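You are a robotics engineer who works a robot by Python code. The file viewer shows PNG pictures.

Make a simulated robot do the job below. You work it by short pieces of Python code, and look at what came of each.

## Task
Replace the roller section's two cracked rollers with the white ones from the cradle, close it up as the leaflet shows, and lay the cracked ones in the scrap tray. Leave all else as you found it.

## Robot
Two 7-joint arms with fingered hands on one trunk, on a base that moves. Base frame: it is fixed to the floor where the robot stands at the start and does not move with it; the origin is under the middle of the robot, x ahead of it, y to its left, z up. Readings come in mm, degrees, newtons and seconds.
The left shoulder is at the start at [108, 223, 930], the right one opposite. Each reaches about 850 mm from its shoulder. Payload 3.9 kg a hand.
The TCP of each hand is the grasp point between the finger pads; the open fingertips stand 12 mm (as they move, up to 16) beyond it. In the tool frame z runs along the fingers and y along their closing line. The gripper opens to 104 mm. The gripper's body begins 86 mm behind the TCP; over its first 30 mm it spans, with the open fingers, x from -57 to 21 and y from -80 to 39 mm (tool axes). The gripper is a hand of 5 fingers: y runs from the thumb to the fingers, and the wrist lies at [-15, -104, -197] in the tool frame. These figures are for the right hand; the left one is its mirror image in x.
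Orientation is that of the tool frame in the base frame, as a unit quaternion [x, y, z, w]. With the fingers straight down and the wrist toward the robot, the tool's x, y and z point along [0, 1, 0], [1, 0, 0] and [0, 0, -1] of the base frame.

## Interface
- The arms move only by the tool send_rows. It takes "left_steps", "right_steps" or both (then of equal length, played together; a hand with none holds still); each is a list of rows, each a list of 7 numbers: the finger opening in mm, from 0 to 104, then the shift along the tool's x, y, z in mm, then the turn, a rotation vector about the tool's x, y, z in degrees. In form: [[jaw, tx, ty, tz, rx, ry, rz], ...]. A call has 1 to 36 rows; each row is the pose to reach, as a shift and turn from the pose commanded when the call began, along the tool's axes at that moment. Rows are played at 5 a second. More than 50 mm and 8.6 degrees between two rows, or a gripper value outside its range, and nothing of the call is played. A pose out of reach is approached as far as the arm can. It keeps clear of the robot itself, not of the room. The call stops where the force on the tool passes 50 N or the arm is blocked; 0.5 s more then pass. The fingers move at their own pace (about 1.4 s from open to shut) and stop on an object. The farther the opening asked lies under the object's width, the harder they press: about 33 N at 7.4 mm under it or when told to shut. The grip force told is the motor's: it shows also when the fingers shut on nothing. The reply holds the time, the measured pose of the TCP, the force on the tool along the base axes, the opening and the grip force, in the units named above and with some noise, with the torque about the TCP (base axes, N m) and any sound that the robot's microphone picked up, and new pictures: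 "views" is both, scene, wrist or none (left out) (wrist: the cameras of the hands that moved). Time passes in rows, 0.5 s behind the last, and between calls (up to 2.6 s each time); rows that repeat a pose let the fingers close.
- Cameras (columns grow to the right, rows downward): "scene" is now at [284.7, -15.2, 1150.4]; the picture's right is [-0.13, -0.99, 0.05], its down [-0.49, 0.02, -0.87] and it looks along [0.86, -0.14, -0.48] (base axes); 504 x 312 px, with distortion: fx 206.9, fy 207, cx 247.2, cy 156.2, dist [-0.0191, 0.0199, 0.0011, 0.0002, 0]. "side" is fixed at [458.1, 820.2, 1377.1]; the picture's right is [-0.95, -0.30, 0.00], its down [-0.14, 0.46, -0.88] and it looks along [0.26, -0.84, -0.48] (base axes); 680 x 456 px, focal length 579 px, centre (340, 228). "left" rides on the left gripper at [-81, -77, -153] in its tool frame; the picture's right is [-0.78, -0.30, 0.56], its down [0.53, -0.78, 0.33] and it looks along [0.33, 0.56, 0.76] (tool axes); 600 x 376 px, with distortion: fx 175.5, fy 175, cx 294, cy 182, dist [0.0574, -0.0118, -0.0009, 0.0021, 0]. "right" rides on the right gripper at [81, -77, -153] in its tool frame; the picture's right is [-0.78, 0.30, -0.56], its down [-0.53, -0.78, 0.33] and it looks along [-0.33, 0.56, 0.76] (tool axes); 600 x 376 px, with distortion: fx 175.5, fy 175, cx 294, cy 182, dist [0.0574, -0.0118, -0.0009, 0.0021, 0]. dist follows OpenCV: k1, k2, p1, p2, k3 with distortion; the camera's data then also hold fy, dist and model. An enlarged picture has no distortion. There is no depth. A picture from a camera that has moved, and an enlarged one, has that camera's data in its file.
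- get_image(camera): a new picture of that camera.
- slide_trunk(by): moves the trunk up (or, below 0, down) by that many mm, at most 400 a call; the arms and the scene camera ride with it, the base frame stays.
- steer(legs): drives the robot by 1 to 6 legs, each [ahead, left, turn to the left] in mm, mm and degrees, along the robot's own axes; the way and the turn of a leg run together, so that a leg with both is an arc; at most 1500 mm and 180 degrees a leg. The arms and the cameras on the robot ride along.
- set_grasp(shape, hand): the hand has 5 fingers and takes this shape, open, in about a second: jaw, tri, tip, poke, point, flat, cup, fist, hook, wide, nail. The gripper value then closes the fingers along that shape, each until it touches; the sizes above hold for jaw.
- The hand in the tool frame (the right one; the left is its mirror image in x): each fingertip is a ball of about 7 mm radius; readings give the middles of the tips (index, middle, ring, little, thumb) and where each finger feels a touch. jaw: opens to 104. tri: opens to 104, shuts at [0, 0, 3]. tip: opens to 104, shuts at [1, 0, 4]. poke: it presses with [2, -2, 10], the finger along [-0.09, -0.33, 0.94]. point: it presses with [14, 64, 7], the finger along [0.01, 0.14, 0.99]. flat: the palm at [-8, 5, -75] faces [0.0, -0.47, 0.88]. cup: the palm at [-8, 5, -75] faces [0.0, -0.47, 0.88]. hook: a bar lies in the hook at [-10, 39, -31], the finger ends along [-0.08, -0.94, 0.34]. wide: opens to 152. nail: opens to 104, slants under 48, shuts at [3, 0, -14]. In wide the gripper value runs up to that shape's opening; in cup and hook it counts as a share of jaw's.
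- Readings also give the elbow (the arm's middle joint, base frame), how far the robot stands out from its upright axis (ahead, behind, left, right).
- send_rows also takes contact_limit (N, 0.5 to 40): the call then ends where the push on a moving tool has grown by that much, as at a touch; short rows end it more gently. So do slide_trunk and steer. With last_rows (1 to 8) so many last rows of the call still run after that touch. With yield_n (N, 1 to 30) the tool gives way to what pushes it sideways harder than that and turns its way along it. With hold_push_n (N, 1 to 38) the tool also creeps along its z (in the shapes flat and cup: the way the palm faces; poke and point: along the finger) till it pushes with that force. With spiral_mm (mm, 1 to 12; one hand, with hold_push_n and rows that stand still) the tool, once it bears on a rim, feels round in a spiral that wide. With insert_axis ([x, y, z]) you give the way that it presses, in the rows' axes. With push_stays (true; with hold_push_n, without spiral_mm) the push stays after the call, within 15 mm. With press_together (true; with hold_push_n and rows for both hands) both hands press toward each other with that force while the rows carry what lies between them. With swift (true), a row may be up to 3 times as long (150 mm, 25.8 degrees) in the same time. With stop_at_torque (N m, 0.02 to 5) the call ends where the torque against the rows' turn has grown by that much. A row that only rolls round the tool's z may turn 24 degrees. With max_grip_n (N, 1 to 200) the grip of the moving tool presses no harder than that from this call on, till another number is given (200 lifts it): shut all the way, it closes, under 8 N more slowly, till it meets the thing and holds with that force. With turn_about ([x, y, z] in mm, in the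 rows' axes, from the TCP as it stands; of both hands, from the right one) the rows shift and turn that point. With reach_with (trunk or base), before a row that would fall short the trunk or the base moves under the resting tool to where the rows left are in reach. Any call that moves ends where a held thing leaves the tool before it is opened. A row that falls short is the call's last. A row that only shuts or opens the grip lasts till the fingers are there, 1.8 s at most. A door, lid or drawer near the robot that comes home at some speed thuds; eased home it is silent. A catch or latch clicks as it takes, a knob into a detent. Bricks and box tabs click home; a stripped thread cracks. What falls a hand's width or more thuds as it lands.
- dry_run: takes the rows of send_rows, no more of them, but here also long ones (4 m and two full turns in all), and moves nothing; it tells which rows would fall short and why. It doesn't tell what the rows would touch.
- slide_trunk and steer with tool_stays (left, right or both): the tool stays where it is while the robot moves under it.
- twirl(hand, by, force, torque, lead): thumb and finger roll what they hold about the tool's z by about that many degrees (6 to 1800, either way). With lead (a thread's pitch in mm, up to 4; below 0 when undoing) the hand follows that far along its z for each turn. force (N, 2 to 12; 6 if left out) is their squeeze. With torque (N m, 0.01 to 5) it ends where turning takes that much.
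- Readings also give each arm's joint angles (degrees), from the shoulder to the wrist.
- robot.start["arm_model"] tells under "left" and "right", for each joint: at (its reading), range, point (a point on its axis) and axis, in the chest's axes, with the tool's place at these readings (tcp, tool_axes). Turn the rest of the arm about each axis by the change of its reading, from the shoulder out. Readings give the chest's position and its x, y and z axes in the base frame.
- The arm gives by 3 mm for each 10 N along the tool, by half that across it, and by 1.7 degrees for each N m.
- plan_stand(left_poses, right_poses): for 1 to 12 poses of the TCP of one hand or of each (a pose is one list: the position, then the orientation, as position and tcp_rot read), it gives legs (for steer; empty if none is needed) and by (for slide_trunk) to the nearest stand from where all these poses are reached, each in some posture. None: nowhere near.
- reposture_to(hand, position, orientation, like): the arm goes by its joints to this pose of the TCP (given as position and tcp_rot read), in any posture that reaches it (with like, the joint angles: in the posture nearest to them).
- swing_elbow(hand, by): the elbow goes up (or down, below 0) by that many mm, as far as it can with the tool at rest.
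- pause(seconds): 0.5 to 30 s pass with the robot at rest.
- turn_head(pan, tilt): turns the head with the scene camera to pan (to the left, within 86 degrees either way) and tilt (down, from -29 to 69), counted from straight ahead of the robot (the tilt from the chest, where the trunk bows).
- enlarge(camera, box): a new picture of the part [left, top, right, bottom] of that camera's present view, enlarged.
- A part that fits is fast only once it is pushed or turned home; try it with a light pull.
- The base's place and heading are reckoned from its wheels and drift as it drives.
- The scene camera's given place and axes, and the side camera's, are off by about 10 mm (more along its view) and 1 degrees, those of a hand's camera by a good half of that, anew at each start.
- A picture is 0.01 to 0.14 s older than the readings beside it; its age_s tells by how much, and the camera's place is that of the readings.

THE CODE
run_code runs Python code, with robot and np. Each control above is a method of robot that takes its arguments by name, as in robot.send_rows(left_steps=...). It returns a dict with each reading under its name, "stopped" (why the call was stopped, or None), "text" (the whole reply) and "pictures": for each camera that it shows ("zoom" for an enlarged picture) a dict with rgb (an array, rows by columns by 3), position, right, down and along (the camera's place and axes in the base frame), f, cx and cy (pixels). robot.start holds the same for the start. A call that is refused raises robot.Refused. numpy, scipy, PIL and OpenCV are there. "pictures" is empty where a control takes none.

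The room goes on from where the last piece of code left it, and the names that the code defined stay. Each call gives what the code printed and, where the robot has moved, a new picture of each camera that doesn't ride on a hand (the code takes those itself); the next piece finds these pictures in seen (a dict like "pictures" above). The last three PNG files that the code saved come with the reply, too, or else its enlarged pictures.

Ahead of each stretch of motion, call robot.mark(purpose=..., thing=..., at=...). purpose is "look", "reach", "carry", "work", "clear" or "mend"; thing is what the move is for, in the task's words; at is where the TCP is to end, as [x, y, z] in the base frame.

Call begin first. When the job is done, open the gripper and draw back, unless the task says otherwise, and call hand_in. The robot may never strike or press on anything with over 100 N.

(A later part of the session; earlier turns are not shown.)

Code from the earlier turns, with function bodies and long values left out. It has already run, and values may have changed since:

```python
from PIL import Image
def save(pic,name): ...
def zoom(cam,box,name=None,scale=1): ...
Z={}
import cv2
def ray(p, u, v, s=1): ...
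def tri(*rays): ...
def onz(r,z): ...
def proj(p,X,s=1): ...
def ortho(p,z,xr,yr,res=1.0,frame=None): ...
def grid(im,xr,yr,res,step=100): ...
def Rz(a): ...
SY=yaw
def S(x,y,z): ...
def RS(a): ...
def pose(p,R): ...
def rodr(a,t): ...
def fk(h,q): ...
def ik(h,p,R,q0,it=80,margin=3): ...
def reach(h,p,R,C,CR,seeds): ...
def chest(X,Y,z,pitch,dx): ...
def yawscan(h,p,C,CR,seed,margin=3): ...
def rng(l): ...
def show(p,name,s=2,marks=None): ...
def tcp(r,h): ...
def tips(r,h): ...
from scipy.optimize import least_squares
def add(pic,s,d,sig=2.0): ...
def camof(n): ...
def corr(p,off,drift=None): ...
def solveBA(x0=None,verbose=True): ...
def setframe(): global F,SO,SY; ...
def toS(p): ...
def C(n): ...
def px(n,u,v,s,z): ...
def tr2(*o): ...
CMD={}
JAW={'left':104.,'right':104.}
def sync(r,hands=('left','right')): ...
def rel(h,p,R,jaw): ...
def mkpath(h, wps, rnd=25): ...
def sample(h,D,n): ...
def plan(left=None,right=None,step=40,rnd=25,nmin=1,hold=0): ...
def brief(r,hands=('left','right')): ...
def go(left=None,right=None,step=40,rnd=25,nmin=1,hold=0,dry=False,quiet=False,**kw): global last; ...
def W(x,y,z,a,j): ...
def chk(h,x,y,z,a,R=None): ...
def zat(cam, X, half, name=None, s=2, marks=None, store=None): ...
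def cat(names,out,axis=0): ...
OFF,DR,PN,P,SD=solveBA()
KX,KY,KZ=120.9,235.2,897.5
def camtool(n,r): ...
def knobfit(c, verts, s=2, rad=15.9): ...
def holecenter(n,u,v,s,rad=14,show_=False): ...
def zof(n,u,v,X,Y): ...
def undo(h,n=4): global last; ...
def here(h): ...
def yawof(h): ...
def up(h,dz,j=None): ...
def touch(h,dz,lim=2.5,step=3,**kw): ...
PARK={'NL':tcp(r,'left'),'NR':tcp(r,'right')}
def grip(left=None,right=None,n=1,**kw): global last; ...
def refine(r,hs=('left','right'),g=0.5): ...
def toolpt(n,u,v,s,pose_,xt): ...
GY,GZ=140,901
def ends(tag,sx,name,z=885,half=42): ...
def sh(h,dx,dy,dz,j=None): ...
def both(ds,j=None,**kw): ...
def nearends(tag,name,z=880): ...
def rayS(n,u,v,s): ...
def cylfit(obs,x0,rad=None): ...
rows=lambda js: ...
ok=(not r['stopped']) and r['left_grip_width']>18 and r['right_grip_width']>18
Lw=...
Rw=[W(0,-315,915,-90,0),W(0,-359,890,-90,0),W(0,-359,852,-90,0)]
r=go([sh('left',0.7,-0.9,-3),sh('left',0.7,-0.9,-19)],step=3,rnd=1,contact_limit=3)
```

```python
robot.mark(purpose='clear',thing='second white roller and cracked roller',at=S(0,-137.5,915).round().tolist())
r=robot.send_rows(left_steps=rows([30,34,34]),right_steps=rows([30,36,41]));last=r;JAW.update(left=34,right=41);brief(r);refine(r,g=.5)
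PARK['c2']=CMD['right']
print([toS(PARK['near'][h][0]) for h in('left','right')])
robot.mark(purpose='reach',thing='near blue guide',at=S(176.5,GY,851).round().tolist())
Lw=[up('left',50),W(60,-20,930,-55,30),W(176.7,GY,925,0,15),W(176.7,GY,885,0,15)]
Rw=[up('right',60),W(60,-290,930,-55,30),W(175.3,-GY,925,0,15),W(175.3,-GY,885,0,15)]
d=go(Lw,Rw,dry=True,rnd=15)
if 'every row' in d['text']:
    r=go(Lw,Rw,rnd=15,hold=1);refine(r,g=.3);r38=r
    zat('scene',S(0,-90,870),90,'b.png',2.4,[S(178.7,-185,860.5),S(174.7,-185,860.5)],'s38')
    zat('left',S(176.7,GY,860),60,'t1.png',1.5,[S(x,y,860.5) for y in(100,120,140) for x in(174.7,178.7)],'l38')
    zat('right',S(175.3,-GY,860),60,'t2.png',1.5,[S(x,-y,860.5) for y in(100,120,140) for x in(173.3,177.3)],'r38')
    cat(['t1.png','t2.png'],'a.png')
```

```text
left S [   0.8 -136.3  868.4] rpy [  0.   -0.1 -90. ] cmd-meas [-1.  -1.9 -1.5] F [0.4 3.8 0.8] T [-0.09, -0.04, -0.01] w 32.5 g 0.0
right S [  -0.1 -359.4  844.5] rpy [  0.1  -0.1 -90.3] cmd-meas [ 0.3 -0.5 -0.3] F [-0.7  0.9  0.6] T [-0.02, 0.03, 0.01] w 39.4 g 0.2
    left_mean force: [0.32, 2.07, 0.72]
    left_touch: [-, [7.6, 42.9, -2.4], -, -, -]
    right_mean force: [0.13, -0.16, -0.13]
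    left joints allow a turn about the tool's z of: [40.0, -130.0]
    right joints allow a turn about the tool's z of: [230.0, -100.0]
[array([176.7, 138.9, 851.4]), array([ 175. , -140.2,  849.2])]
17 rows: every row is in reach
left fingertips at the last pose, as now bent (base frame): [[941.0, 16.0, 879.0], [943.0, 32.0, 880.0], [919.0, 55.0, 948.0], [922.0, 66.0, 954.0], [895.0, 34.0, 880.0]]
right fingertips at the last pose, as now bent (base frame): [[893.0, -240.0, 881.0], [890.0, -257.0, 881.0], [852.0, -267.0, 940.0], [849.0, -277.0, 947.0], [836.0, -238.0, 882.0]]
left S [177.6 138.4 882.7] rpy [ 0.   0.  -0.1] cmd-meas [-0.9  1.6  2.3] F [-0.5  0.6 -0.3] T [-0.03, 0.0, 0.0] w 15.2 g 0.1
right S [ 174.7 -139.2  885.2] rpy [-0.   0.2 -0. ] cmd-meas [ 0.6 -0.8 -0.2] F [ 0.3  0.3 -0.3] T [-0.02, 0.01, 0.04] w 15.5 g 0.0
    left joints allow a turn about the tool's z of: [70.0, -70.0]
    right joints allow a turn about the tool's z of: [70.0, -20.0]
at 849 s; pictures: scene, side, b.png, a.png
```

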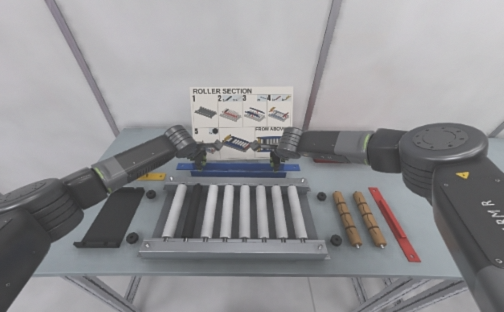

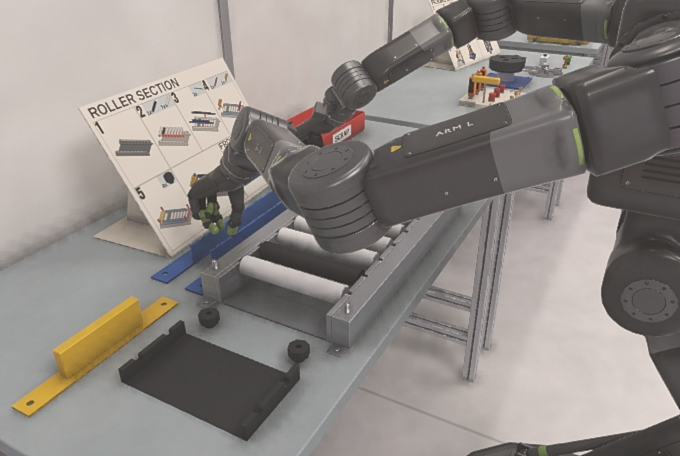

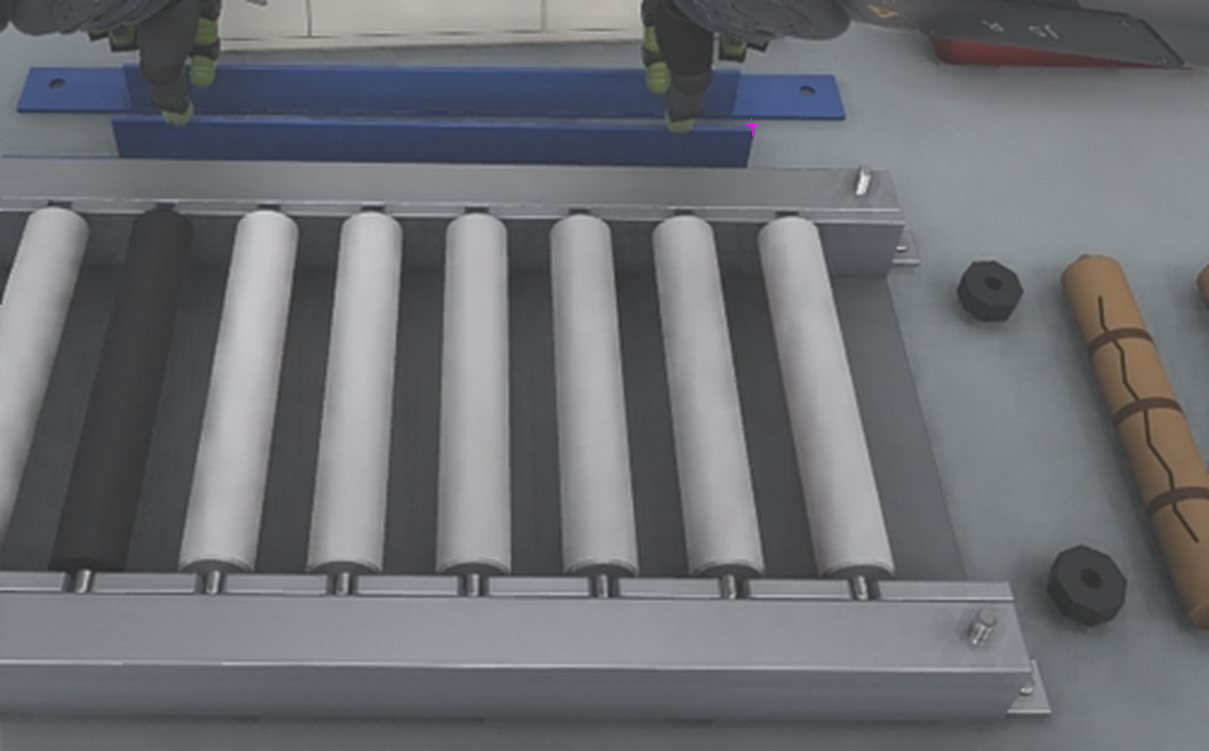

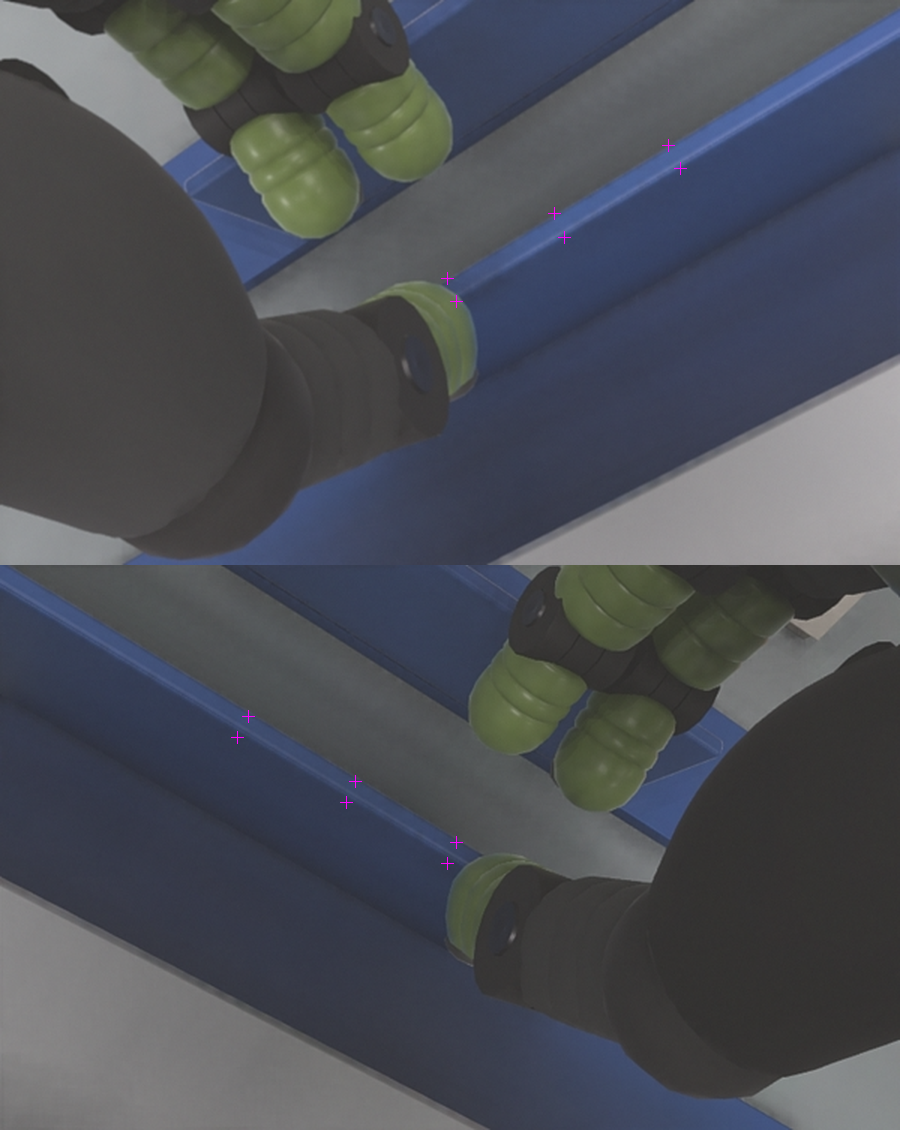

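```python
robot.mark(purpose='reach',thing='near blue guide',at=S(176.5,GY,851).round().tolist())
r=go([W(176.5,GY,851.3,0,14)],[W(175.3,-GY,851,0,14)],step=9,contact_limit=4,hold=1);refine(r,g=.3)
if not r['stopped']:
    r=grip(0,0,n=2,max_grip_n=18);refine(r,g=.2)
    robot.mark(purpose='carry',thing='near blue guide',at=S(-101.3,GY,GZ).round().tolist())
    r=both([(1,0,20),(1,0,62)],step=9,rnd=5,contact_limit=10);refine(r,g=.2)
    if not r['stopped']:
        hl,hr=here('left'),here('right');print(hl,hr)
        Lw=[sh('left',-15,0,22),W(-85,hl[1],936,0,0),W(-101.3,hl[1],932,0,0),W(-101.3,hl[1],924,0,0)]
        Rw=[sh('right',-15,0,22),W(-85,hr[1],936,0,0),W(-101.3,hr[1],932,0,0),W(-101.3,hr[1],924,0,0)]
        r=go(Lw,Rw,rnd=10,step=32,hold=1);r39=r
        nearends('39','a.png',888)
```

```text
left S [178.5 139.5 851.5] rpy [-0.1  0.1 -0.2] cmd-meas [-2.   0.5 -0.2] F [-0.1 -0.1  0.2] T [-0.02, -0.0, 0.03] w 15.2 g 0.0
right S [ 175.6 -140.2  851.4] rpy [ 0.1  0.2 -0. ] cmd-meas [-0.3  0.2 -0.4] F [-1.3  1.  -0.4] T [0.02, 0.02, 0.0] w 15.4 g 0.0
    left joints allow a turn about the tool's z of: [60.0, -70.0]
    right joints allow a turn about the tool's z of: [60.0, -20.0]
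left S [178.6 139.2 851.5] rpy [ 0.   0.  -0.1] cmd-meas [-1.5  0.7 -0.1] F [ 0.5 -1.2  0.7] T [-0.02, -0.04, 0.05] w 0.0 g 17.8
right S [ 175.4 -140.2  851.3] rpy [ 0.1  0.2 -0. ] cmd-meas [-0.   0.1 -0.2] F [ 0.9  1.  -0.4] T [0.01, -0.02, -0.02] w 0.0 g 17.8
    left_mean force: [0.54, -0.37, 0.18]
    left_touch: [[-8.3, -1.1, 4.6], [10.1, -0.7, 1.1], -, -, [-0.3, -5.0, 2.6]]
    right_mean force: [0.12, 0.14, 0.26]
    right_touch: [[9.0, 0.0, 3.9], [-8.7, -0.6, 1.9], -, -, [-0.4, -4.7, 2.5]]
    left joints allow a turn about the tool's z of: [60.0, -70.0]
    right joints allow a turn about the tool's z of: [60.0, -20.0]
left S [177.4 138.6 910.9] rpy [ 0.   0.  -0.2] cmd-meas [1.  1.1 2.5] F [-0.1 -1.5 -1.9] T [0.05, 0.03, 0.01] w 0.0 g 18.1
right S [ 175.6 -139.9  913.6] rpy [ 0.1  0.2 -0. ] cmd-meas [ 0.8 -0.2 -0.4] F [ 1.4  1.7 -1.3] T [0.02, -0.04, -0.05] w 0.0 g 18.1
    left_touch: [[-7.0, 1.2, 3.9], [8.7, 1.0, 3.9], -, -, [0.2, -3.2, 2.9]]
    right_touch: [[8.4, -0.5, 4.0], [-8.6, -0.8, 2.6], -, -, [-0.2, -4.2, 2.1]]
    left joints allow a turn about the tool's z of: [70.0, -80.0]
    right joints allow a turn about the tool's z of: [70.0, -20.0]
[178.2 139.5 912.9] [ 176.2 -140.1  913.2]
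left S [-103.2  139.2  924.8] rpy [ 0.   0.  -0.1] cmd-meas [ 1.9  0.3 -0.8] F [-0.1 -0.2 -1.7] T [0.06, -0.03, 0.03] w 0.0 g 17.9
right S [-102.9 -140.5  922.3] rpy [ 0.  -0.2 -0.1] cmd-meas [1.6 0.4 1.7] F [-0.1 -0.  -1.9] T [0.01, 0.01, -0.01] w 0.0 g 17.7
    left_touch: [[-10.8, 0.5, 4.3], [7.4, 1.2, 2.7], -, -, [-1.0, -2.7, 2.9]]
    right_touch: [[8.8, 0.1, 3.3], [-9.3, -0.4, 3.1], -, -, [-0.4, -3.4, 2.0]]
    left joints allow a turn about the tool's z of: [250.0, -80.0]
    right joints allow a turn about the tool's z of: [290.0, -60.0]
at 858 s; pictures: scene, side, a.png
```

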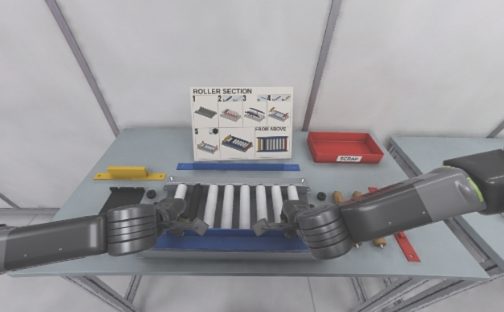

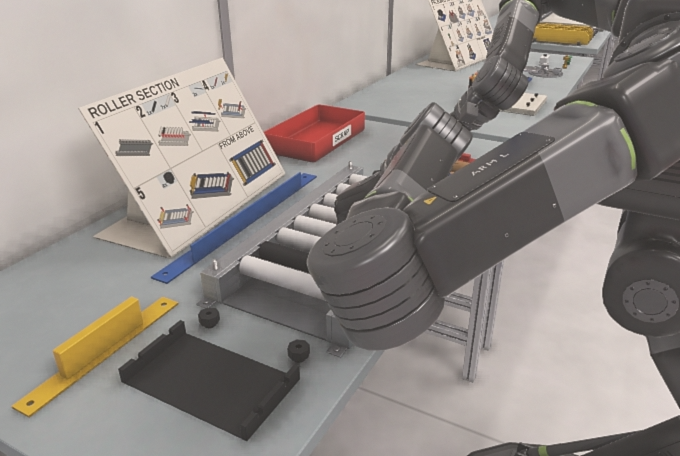

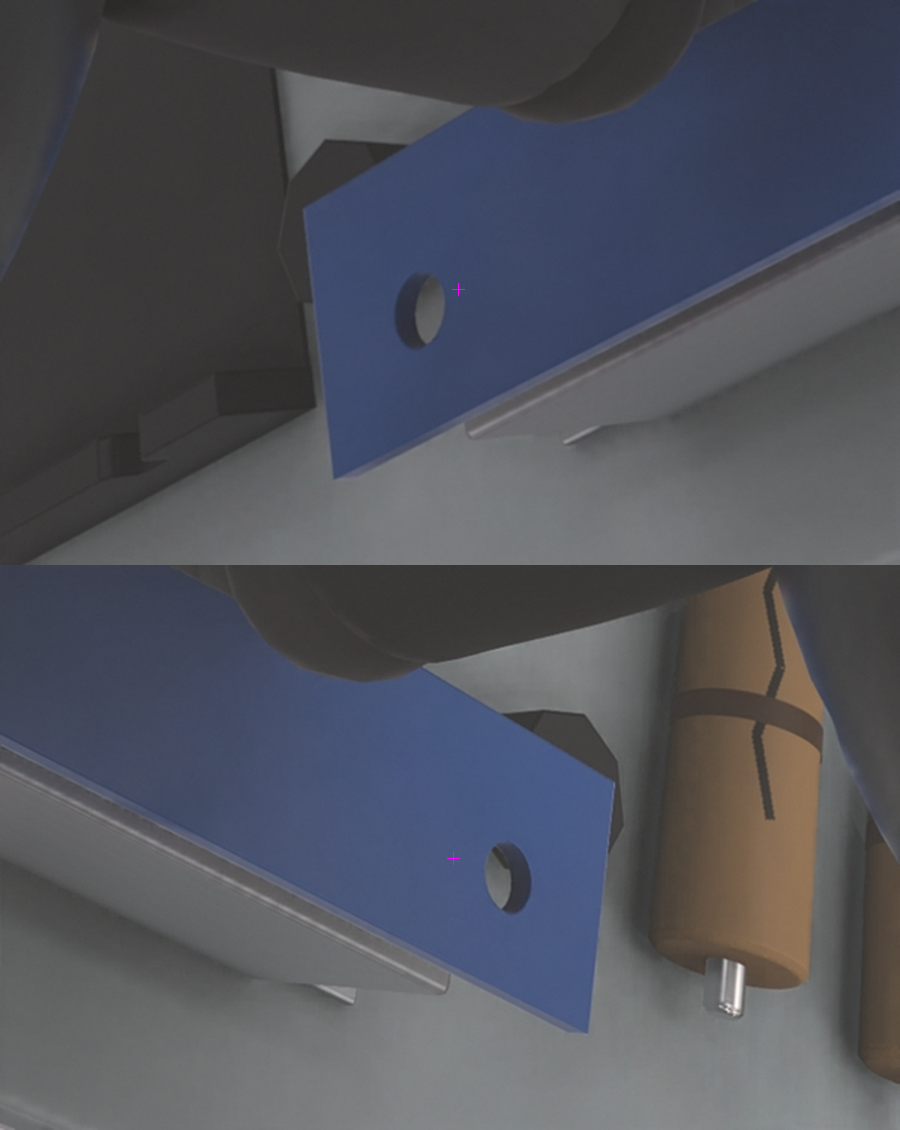

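```python
def Cs(n,t):
    c=corr(Z[n],OFF[camof(n)],DR if n[0]=='d' else None);c['position']=c['position']+Rz(SY)@t;return c
def onS(c,u,v,s,z): return toS(onz(ray(c,u,v,s),z))
s=1.5
stat={'l':{'rail':(870.2,{'l26':(478,441),'l39':(468,435)}),'foot':(822.9,{'l25':(549,456),'l26':(569,446),'l39':(564,442)}),'crad':(820.5,{'l25':(297,415),'l39':(316,407)}),'knob':(843,{'l25':(304,132),'l26':(330,145),'l39':(324,140)}),'stud':(887.3,{'l25':(412,299)})},
      'r':{'rail':(870.2,{'r26':(441,996-565),'r39':(448,992-565)}),'foot':(822.9,{'r25':(368,1004-565),'r26':(353,1006-565),'r39':(355,1004-565)}),'knob':(843,{'r25':(603,695-565),'r26':(583,718-565),'r39':(585,714-565)}),'stud':(887.3,{'r25':(501,845-565)})}}
mov={'l25':[(369,200),(402,467),(486,300)],'l26':[(292,205),(326,469),(409,304)],'l39':[(304,209),(334,479),(420,311)],
     'r25':[(543,755-565),(513,1007-565),(434,850-565)],'r26':[(632,768-565),(603,1019-565),(523,863-565)],'r39':[(614,782-565),(588,1033-565),(508,878-565)]}
def nearfit(tags,zs):
    pics=[a+t for a in'lr' for t in['25']+tags];sk=[(a,k) for a in'lr' for k in stat[a]]
    def un(x):
        T={n:x[3*i:3*i+3] for i,n in enumerate(pics)};o=3*len(pics)
        Q={k:x[o+3*i:o+3*i+3] for i,k in enumerate(sk)};o+=3*len(sk)
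        M={a:x[o+6*i:o+6*i+6].reshape(3,2) for i,a in enumerate('lr')};o+=12
        G={t:x[o+6*i:o+6*i+6] for i,t in enumerate(tags)} # dxL,dxR,dy,dzL,dzR,roll
        return T,Q,M,G
    def res(x):
        T,Q,M,G=un(x);out=[];cs={n:Cs(n,T[n]) for n in pics}
        for n in pics: out+=list(T[n]/1.0)
        for a,k in sk:
            z,o=stat[a][k];out.append((Q[a,k][2]-z)/.5)
            for n,uv in o.items():
                if n in cs: out+=list((proj(cs[n],S(*Q[a,k]),s)-uv)/1.2)
        for i,a in enumerate('lr'):
            out+=list((Q[a,'stud'][:2]-[-KX,KY*(1-2*i)])/.3)
            for j in range(3):
                if j<2 or True: out+=list((proj(cs[a+'25'],S(*M[a][j],874.2),s)-mov[a+'25'][j])/(1.2 if j<2 else 3))
                for t in tags:
                    g=G[t];X=np.r_[M[a][j],874.2]+[g[i],g[2],g[3+i]+np.radians(g[5])*(M[a][j][0]-M[a][2][0])]
                    out+=list((proj(cs[a+t],S(*X),s)-mov[a+t][j])/1.2)
        for t,z in zip(tags,zs): out+=[(G[t][3]-z)/2,(G[t][4]-z)/2,(G[t][3]-G[t][4])/1.5,G[t][5]/4]
        return out
    x0=np.r_[np.zeros(3*len(pics)),np.ravel([onS(Cs(list(stat[a][k][1])[0],np.zeros(3)),*list(stat[a][k][1].values())[0],s,stat[a][k][0]) for a,k in sk]),np.ravel([onS(Cs(a+'25',np.zeros(3)),*uv,s,874.2)[:2] for a in'lr' for uv in mov[a+'25']]),np.ravel([[0,0,0,z,z,0] for z in zs])]
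    so=least_squares(res,x0);T,Q,M,G=un(so.x);print('cost',so.cost,len(so.fun))
    for t in tags:
        g=G[t];print(t,'hole-stud L',M['l'][2]+g[[0,2]]-Q['l','stud'][:2],'R',M['r'][2]+g[[1,2]]-Q['r','stud'][:2],'dz',g[3:5],'roll',g[5].round(1))
    print('seated',M['l'][2]-Q['l','stud'][:2],M['r'][2]-Q['r','stud'][:2],{n:T[n].round(1).tolist() for n in T})
nearfit(['26','39'],[25,21.5])
```

```text
cost 7.617143349701256 115
26 hole-stud L [-0.5 -1. ] R [ 0.1 -1.5] dz [25.8 26.8] roll 0.1
39 hole-stud L [-3.  -1.9] R [-2.3 -2.4] dz [23.  21.9] roll -1.1
seated [-0.6 -0.3] [-0.4 -0.9] {'l25': [0.7, -0.4, -0.2], 'l26': [1.1, -0.1, 0.6], 'l39': [0.3, 0.0, -0.2], 'r25': [-1.1, -0.4, -0.1], 'r26': [0.5, 0.1, -0.7], 'r39': [-0.5, 0.5, 0.1]}
at 858 s; pictures: none, as the robot has not moved
```

```python
robot.mark(purpose='carry',thing='near blue guide',at=S(-101.3,GY,GZ).round().tolist())
r=go([sh('left',2.7,1.8,-1),sh('left',2.7,1.8,-26)],[sh('right',2.2,1.8,-1),sh('right',2.2,1.8,-26)],step=2.2,rnd=1,contact_limit=5);r40=r
nearends('40','a.png',880)
```

```text
STOPPED: stopped in row 15 (left hand): the force on the tool changed by as much as was asked; the commanded pose now lies on the row's line, as far along as the tool got
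left S [-99.6 139.8 900.9] rpy [ 0.   0.  -0.2] cmd-meas [0. 0. 0.] F [-0.8 -1.8  1. ] T [0.0, 0.0, 0.0] w 0.0 g 17.6
right S [-100.6 -138.5  902.2] rpy [ 0.  -0.2 -0.1] cmd-meas [0. 0. 0.] F [0.3 2.9 0.1] T [-0.01, -0.03, -0.04] w 0.0 g 17.8
    left_touch: [[-5.6, 1.1, 3.5], [9.5, 0.4, 3.6], -, -, [0.5, -3.1, 3.3]]
    right_touch: [[8.3, 1.3, 3.7], [-9.2, 1.5, 4.4], -, -, [-0.3, -3.2, 2.5]]
    left joints allow a turn about the tool's z of: [250.0, -80.0]
    right joints allow a turn about the tool's z of: [290.0, -60.0]
    stopped in row 15 (left hand): the force on the tool changed by as much as was asked; the commanded pose now lies on the row's line, as far along as the tool got
at 861 s; pictures: scene, side, a.png
```

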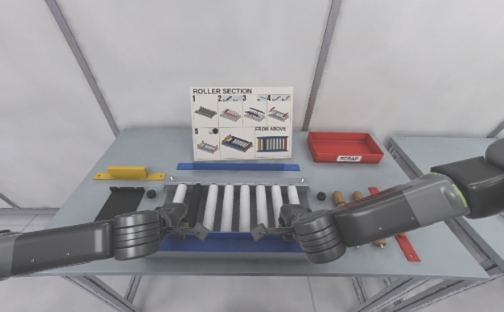

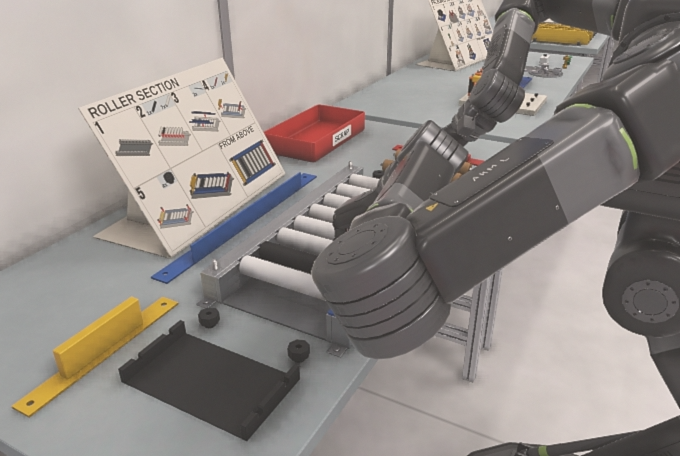

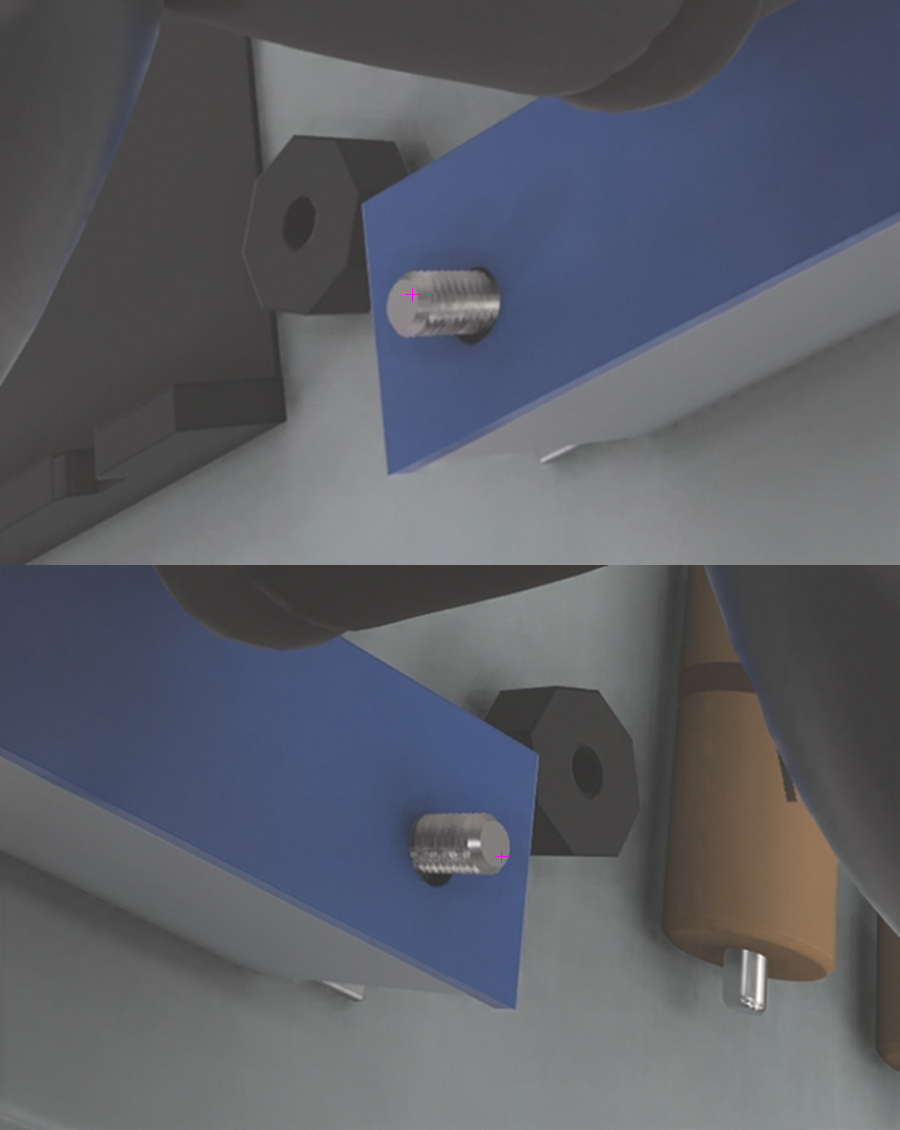

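```python
robot.mark(purpose='clear',thing='near blue guide',at=S(-101.3,GY,940).round().tolist())
r=grip(20,20);refine(r,g=.5)
print([toS(PARK['far'][h][0]) for h in('left','right')])
robot.mark(purpose='reach',thing='far blue guide',at=S(221,GY,851).round().tolist())
Lw=[up('left',40),W(180,GY,935,0,20),W(221,GY,910,0,18),W(221,GY,880,0,18)]
Rw=[up('right',40),W(180,-GY,935,0,20),W(223.3,-GY,910,0,18),W(223.3,-GY,880,0,18)]
d=go(Lw,Rw,dry=True,rnd=15)
if 'every row' in d['text']:
    r=go(Lw,Rw,rnd=15,hold=1);refine(r,g=.3);r41=r
    ends('41',-1,'b.png')
    zat('left',S(221,GY,860),60,'t1.png',1.5,[S(x,y,860.5) for y in(100,120,140) for x in(219,223)],'l41')
    zat('right',S(223.3,-GY,860),60,'t2.png',1.5,[S(x,-y,860.5) for y in(100,120,140) for x in(221.3,225.3)],'r41')
    cat(['t1.png','t2.png'],'a.png')
```

```text
left S [-99.4 140.1 900.8] rpy [ 0.   0.  -0.1] cmd-meas [-0.3 -0.3  0.1] F [-0.2 -1.1 -0.4] T [0.0, -0.02, 0.0] w 19.3 g 0.1
right S [ -98.8 -139.   901. ] rpy [ 0.  -0.2 -0.1] cmd-meas [-1.7  0.6  1.2] F [ 0.2 -0.3  0.2] T [-0.02, 0.03, 0.03] w 20.1 g 0.1
    left_mean force: [-0.27, -0.5, -0.01]
    right_mean force: [0.04, 0.52, -0.13]
    left joints allow a turn about the tool's z of: [250.0, -80.0]
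    right joints allow a turn about the tool's z of: [290.0, -60.0]
[array([221.9, 138.4, 850.7]), array([ 224.4, -139.7,  851.6])]
12 rows: every row is in reach
left fingertips at the last pose, as now bent (base frame): [[978.0, 11.0, 876.0], [982.0, 29.0, 876.0], [962.0, 49.0, 937.0], [962.0, 60.0, 942.0], [945.0, 27.0, 877.0]]
right fingertips at the last pose, as now bent (base frame): [[930.0, -247.0, 876.0], [926.0, -264.0, 876.0], [900.0, -275.0, 935.0], [897.0, -286.0, 942.0], [894.0, -249.0, 877.0]]
left S [222.8 142.4 878.7] rpy [-0.1 -0.2  0.3] cmd-meas [-1.8 -2.4  1.3] F [-0.   0.6 -0.1] T [0.01, 0.03, -0.01] w 18.7 g 0.0
right S [ 224.3 -137.5  879.4] rpy [0.  0.  0.1] cmd-meas [-1.  -2.5  0.6] F [-0.2 -0.6  0.2] T [0.0, -0.01, 0.0] w 17.6 g 0.1
    left joints allow a turn about the tool's z of: [40.0, -50.0]
    right joints allow a turn about the tool's z of: [40.0, -20.0]
at 866 s; pictures: scene, side, b.png, a.png
```

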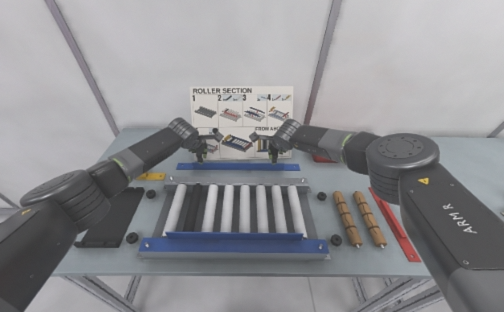

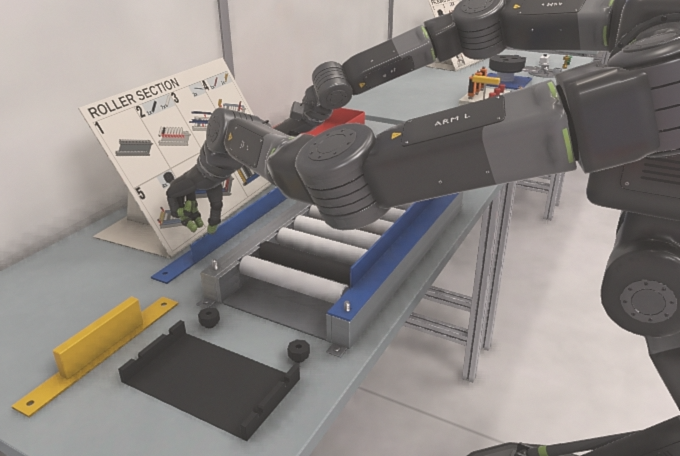

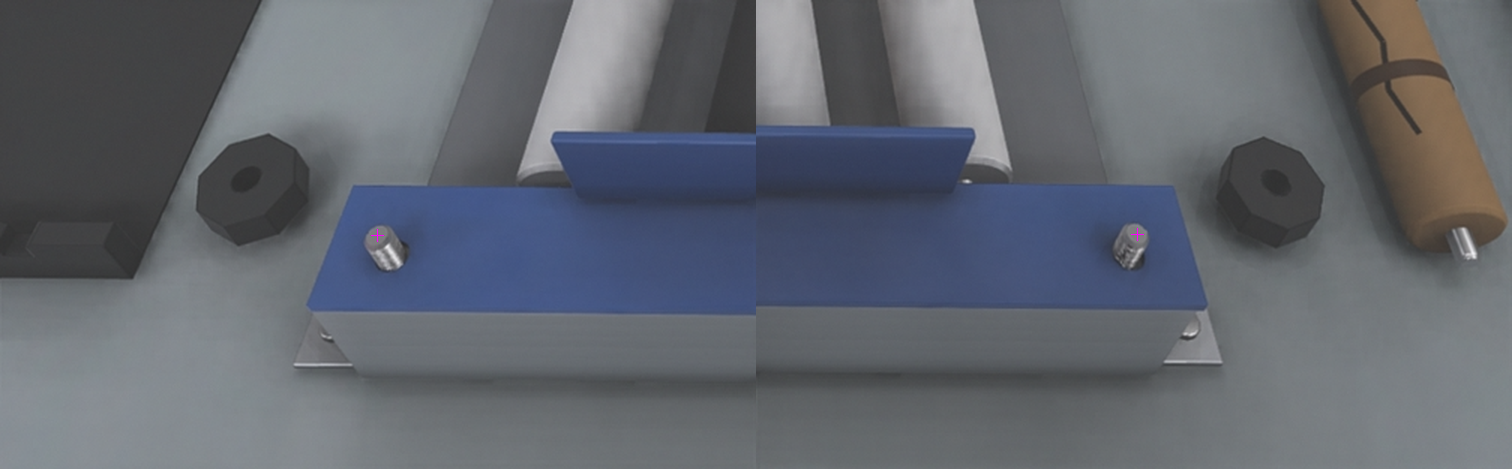

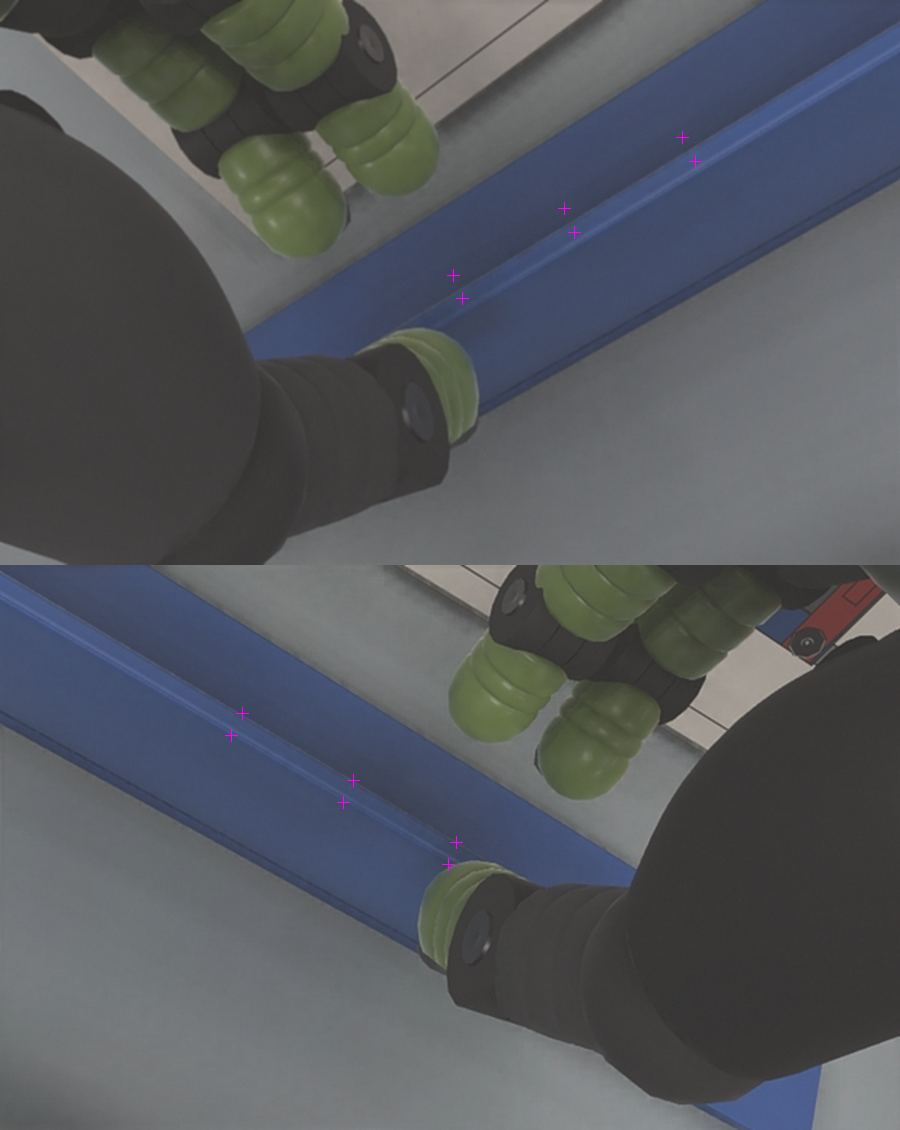

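```python
r=go([W(220,GY,851,0,17)],[W(223.2,-GY,851,0,17)],step=9,contact_limit=4,hold=1);refine(r,g=.3)
if not r['stopped']:
    r=grip(0,0,n=2,max_grip_n=18);refine(r,g=.2)
    robot.mark(purpose='carry',thing='far blue guide',at=S(101.7,GY,GZ).round().tolist())
    hl,hr=here('left'),here('right');print(hl,hr)
    Lw=[sh('left',0,0,35),W(180,hl[1],932,0,0),W(101.7,hl[1],932,0,0),W(101.7,hl[1],924,0,0)]
    Rw=[sh('right',0,0,35),W(182,hr[1],932,0,0),W(101.7,hr[1],932,0,0),W(101.7,hr[1],924,0,0)]
    r=go(Lw,Rw,rnd=10,step=22,hold=1);r42=r
    ends('42',1,'a.png')
    zat('side',S(KX,KY,890),57,'b.png',1.5,[S(KX,KY,887.3)],'d42')
    show(C('d21'),'c.png',1.5,[S(KX,KY,887.3)])
```

```text
left S [219.8 141.6 851.3] rpy [ 0.  -0.2  0.3] cmd-meas [ 0.2 -1.6 -0.3] F [0.8 0.1 0.2] T [0.0, 0.05, 0.03] w 17.4 g 0.1
right S [ 223.2 -139.9  850.6] rpy [ 0.2 -0.1 -0. ] cmd-meas [ 0.  -0.1  0.4] F [-0.4 -0.1  0.2] T [-0.01, -0.01, -0.03] w 17.6 g 0.2
    left joints allow a turn about the tool's z of: [30.0, -40.0]
    right joints allow a turn about the tool's z of: [40.0, -10.0]
left S [220.  141.3 851.6] rpy [-0.1 -0.2  0.3] cmd-meas [-0.  -0.8 -0.5] F [ 1.  -0.5  0.9] T [0.02, -0.03, -0.01] w 0.0 g 17.5
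right S [ 223.3 -138.1  850.5] rpy [0.  0.  0.1] cmd-meas [-0.1 -1.8  0.4] F [-0.   1.2 -0.2] T [0.04, -0.03, -0.01] w 0.0 g 18.0
    left_mean force: [0.3, 0.19, 0.2]
    left_touch: [[-7.4, 1.3, 3.6], [8.1, 1.8, 3.1], -, -, [0.2, -2.8, 3.1]]
    right_mean force: [0.13, -0.1, 0.07]
    right_touch: [[4.3, 0.5, 3.8], [-7.3, 1.7, 3.0], -, -, [-0.1, -4.0, 3.3]]
    left joints allow a turn about the tool's z of: [30.0, -40.0]
    right joints allow a turn about the tool's z of: [40.0, -10.0]
[219.9 140.6 851.2] [ 223.2 -139.6  850.8]
left S [101.9 140.5 925.4] rpy [-0.   0.3 -0.1] cmd-meas [-0.2  0.1 -1.4] F [-0.9  1.8 -2.3] T [-0.01, 0.02, 0.07] w 0.0 g 18.1
right S [ 102.2 -139.3  923. ] rpy [-0.1 -0.1 -0.3] cmd-meas [-0.5 -0.3  1. ] F [-0.4 -2.8 -2.1] T [-0.01, -0.01, -0.03] w 0.0 g 18.3
    left_touch: [[-9.7, 1.3, 3.5], [5.6, 0.7, 2.6], -, -, [0.7, -3.2, 2.6]]
    right_touch: [[9.5, -0.2, 3.3], [-8.8, 0.0, 2.7], -, -, [-1.5, -3.7, 2.9]]
    left joints allow a turn about the tool's z of: [120.0, -120.0]
    right joints allow a turn about the tool's z of: [120.0, -30.0]
at 874 s; pictures: scene, side, a.png, b.png, c.png
```

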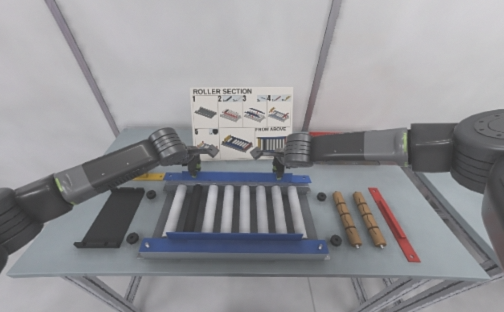

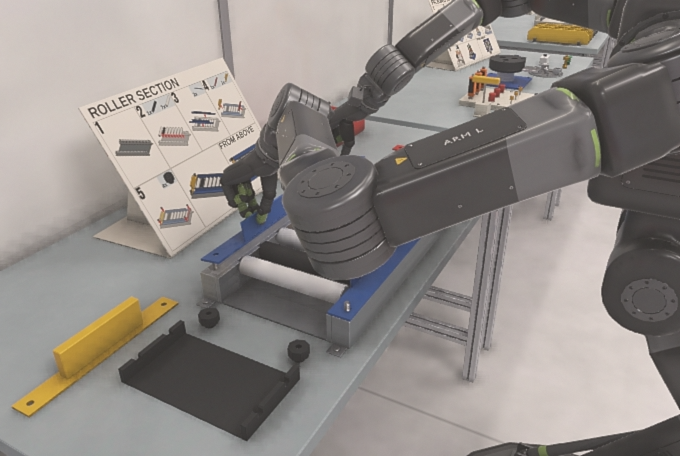

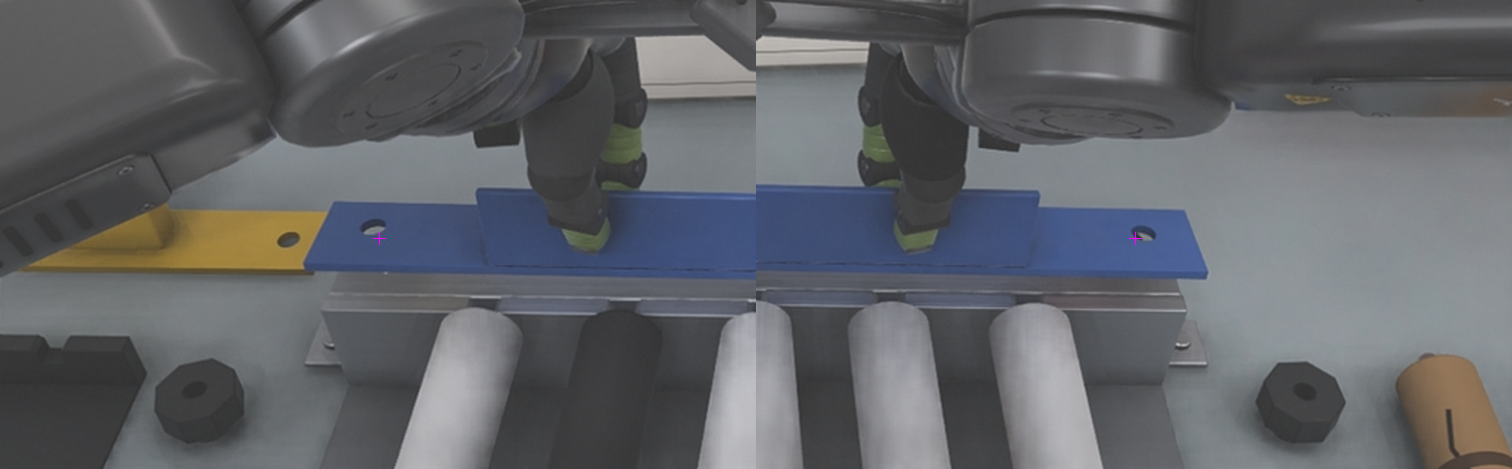

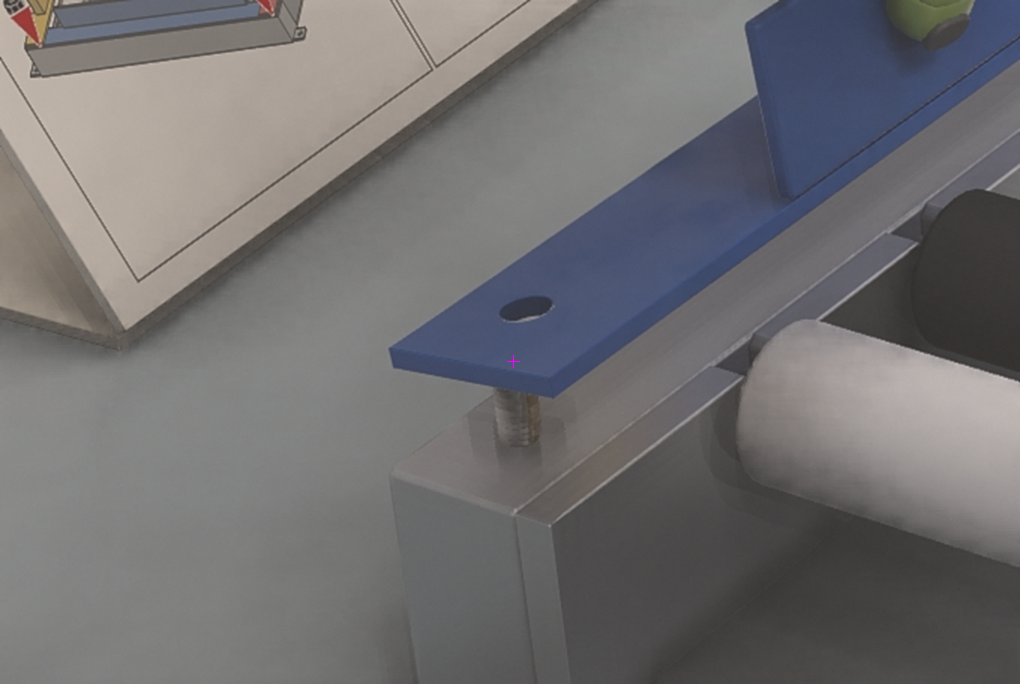

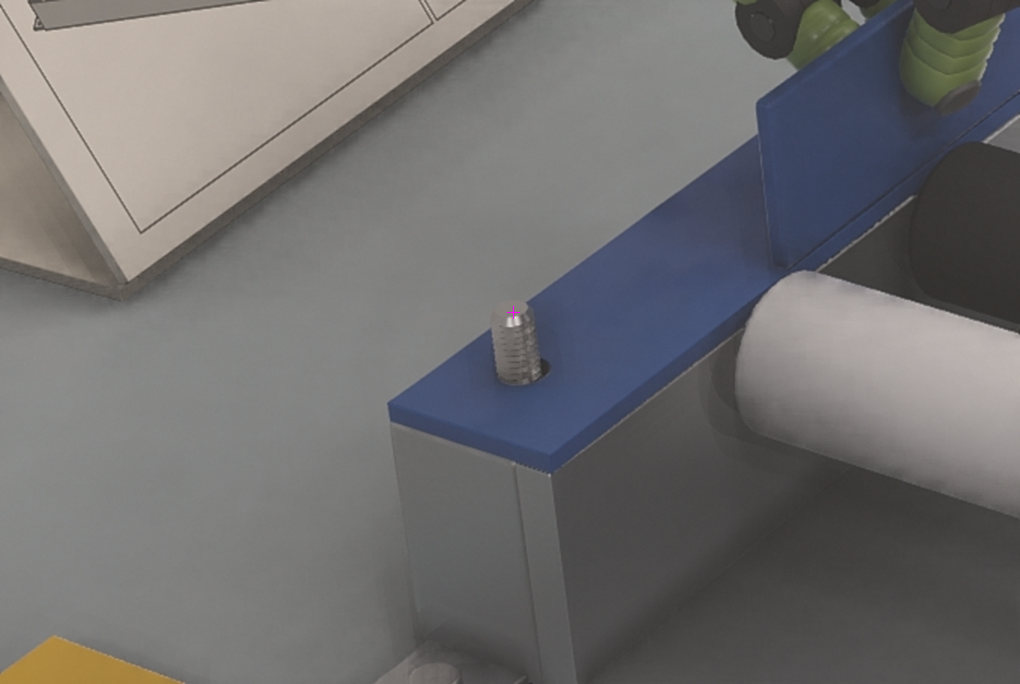

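```python
def crop(n,u,v,s,hw=40,k=10):
    p=Z[n]['rgb'];u=int(u/s);v=int(v/s);hh=int(hw*.7)
    im=np.array(Image.fromarray(p[v-hh:v+hh,u-hw:u+hw]).resize((2*hw*k,2*hh*k),Image.BICUBIC))
    im=np.clip(im*1.5,0,255).astype(np.uint8)
    return im,(u-hw,v-hh,k)
cr=[crop('s21L',370,255,1.5),crop('s21R',1150-756,255,1.5),crop('s42L',365,235,1.5),crop('s42R',1150-756,240,1.5)]
print([c[1] for c in cr])
Image.fromarray(np.vstack([np.hstack([cr[0][0],cr[1][0]]),np.hstack([cr[2][0],cr[3][0]])])).save('a.png')
def shiftof(a,b,box):
    # shift of a static patch from picture a to picture b (pixels, unscaled)
    A=cv2.cvtColor(Z[a]['rgb'],cv2.COLOR_RGB2GRAY).astype(np.float32);B=cv2.cvtColor(Z[b]['rgb'],cv2.COLOR_RGB2GRAY).astype(np.float32)
    l,t,r_,bt=[int(x) for x in box];m=cv2.matchTemplate(B,A[t:bt,l:r_],cv2.TM_CCOEFF_NORMED);y,x=np.unravel_index(m.argmax(),m.shape)
    sub=lambda a,b,c:0.5*(a-c)/(a-2*b+c)
    return np.array([x+sub(*m[y,x-1:x+2])-l,y+sub(*m[y-1:y+2,x])-t]).round(2).tolist(),float(m.max())
print(shiftof('s21L','s42L',(100,215,260,300)),shiftof('s21R','s42R',(270,210,400,300)))
zat('right',S(101.7,-200,885),70,'b.png',2,[S(KX,-KY,887.3),S(98.5,-255,870.2)],'r42')
```

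```text
[(206, 142, 10), (222, 142, 10), (203, 128, 10), (222, 132, 10)]
([-2.91, 1.57], 0.9844691157341003) ([-2.49, 1.89], 0.9916390776634216)
at 874 s; pictures: a.png, b.png
```

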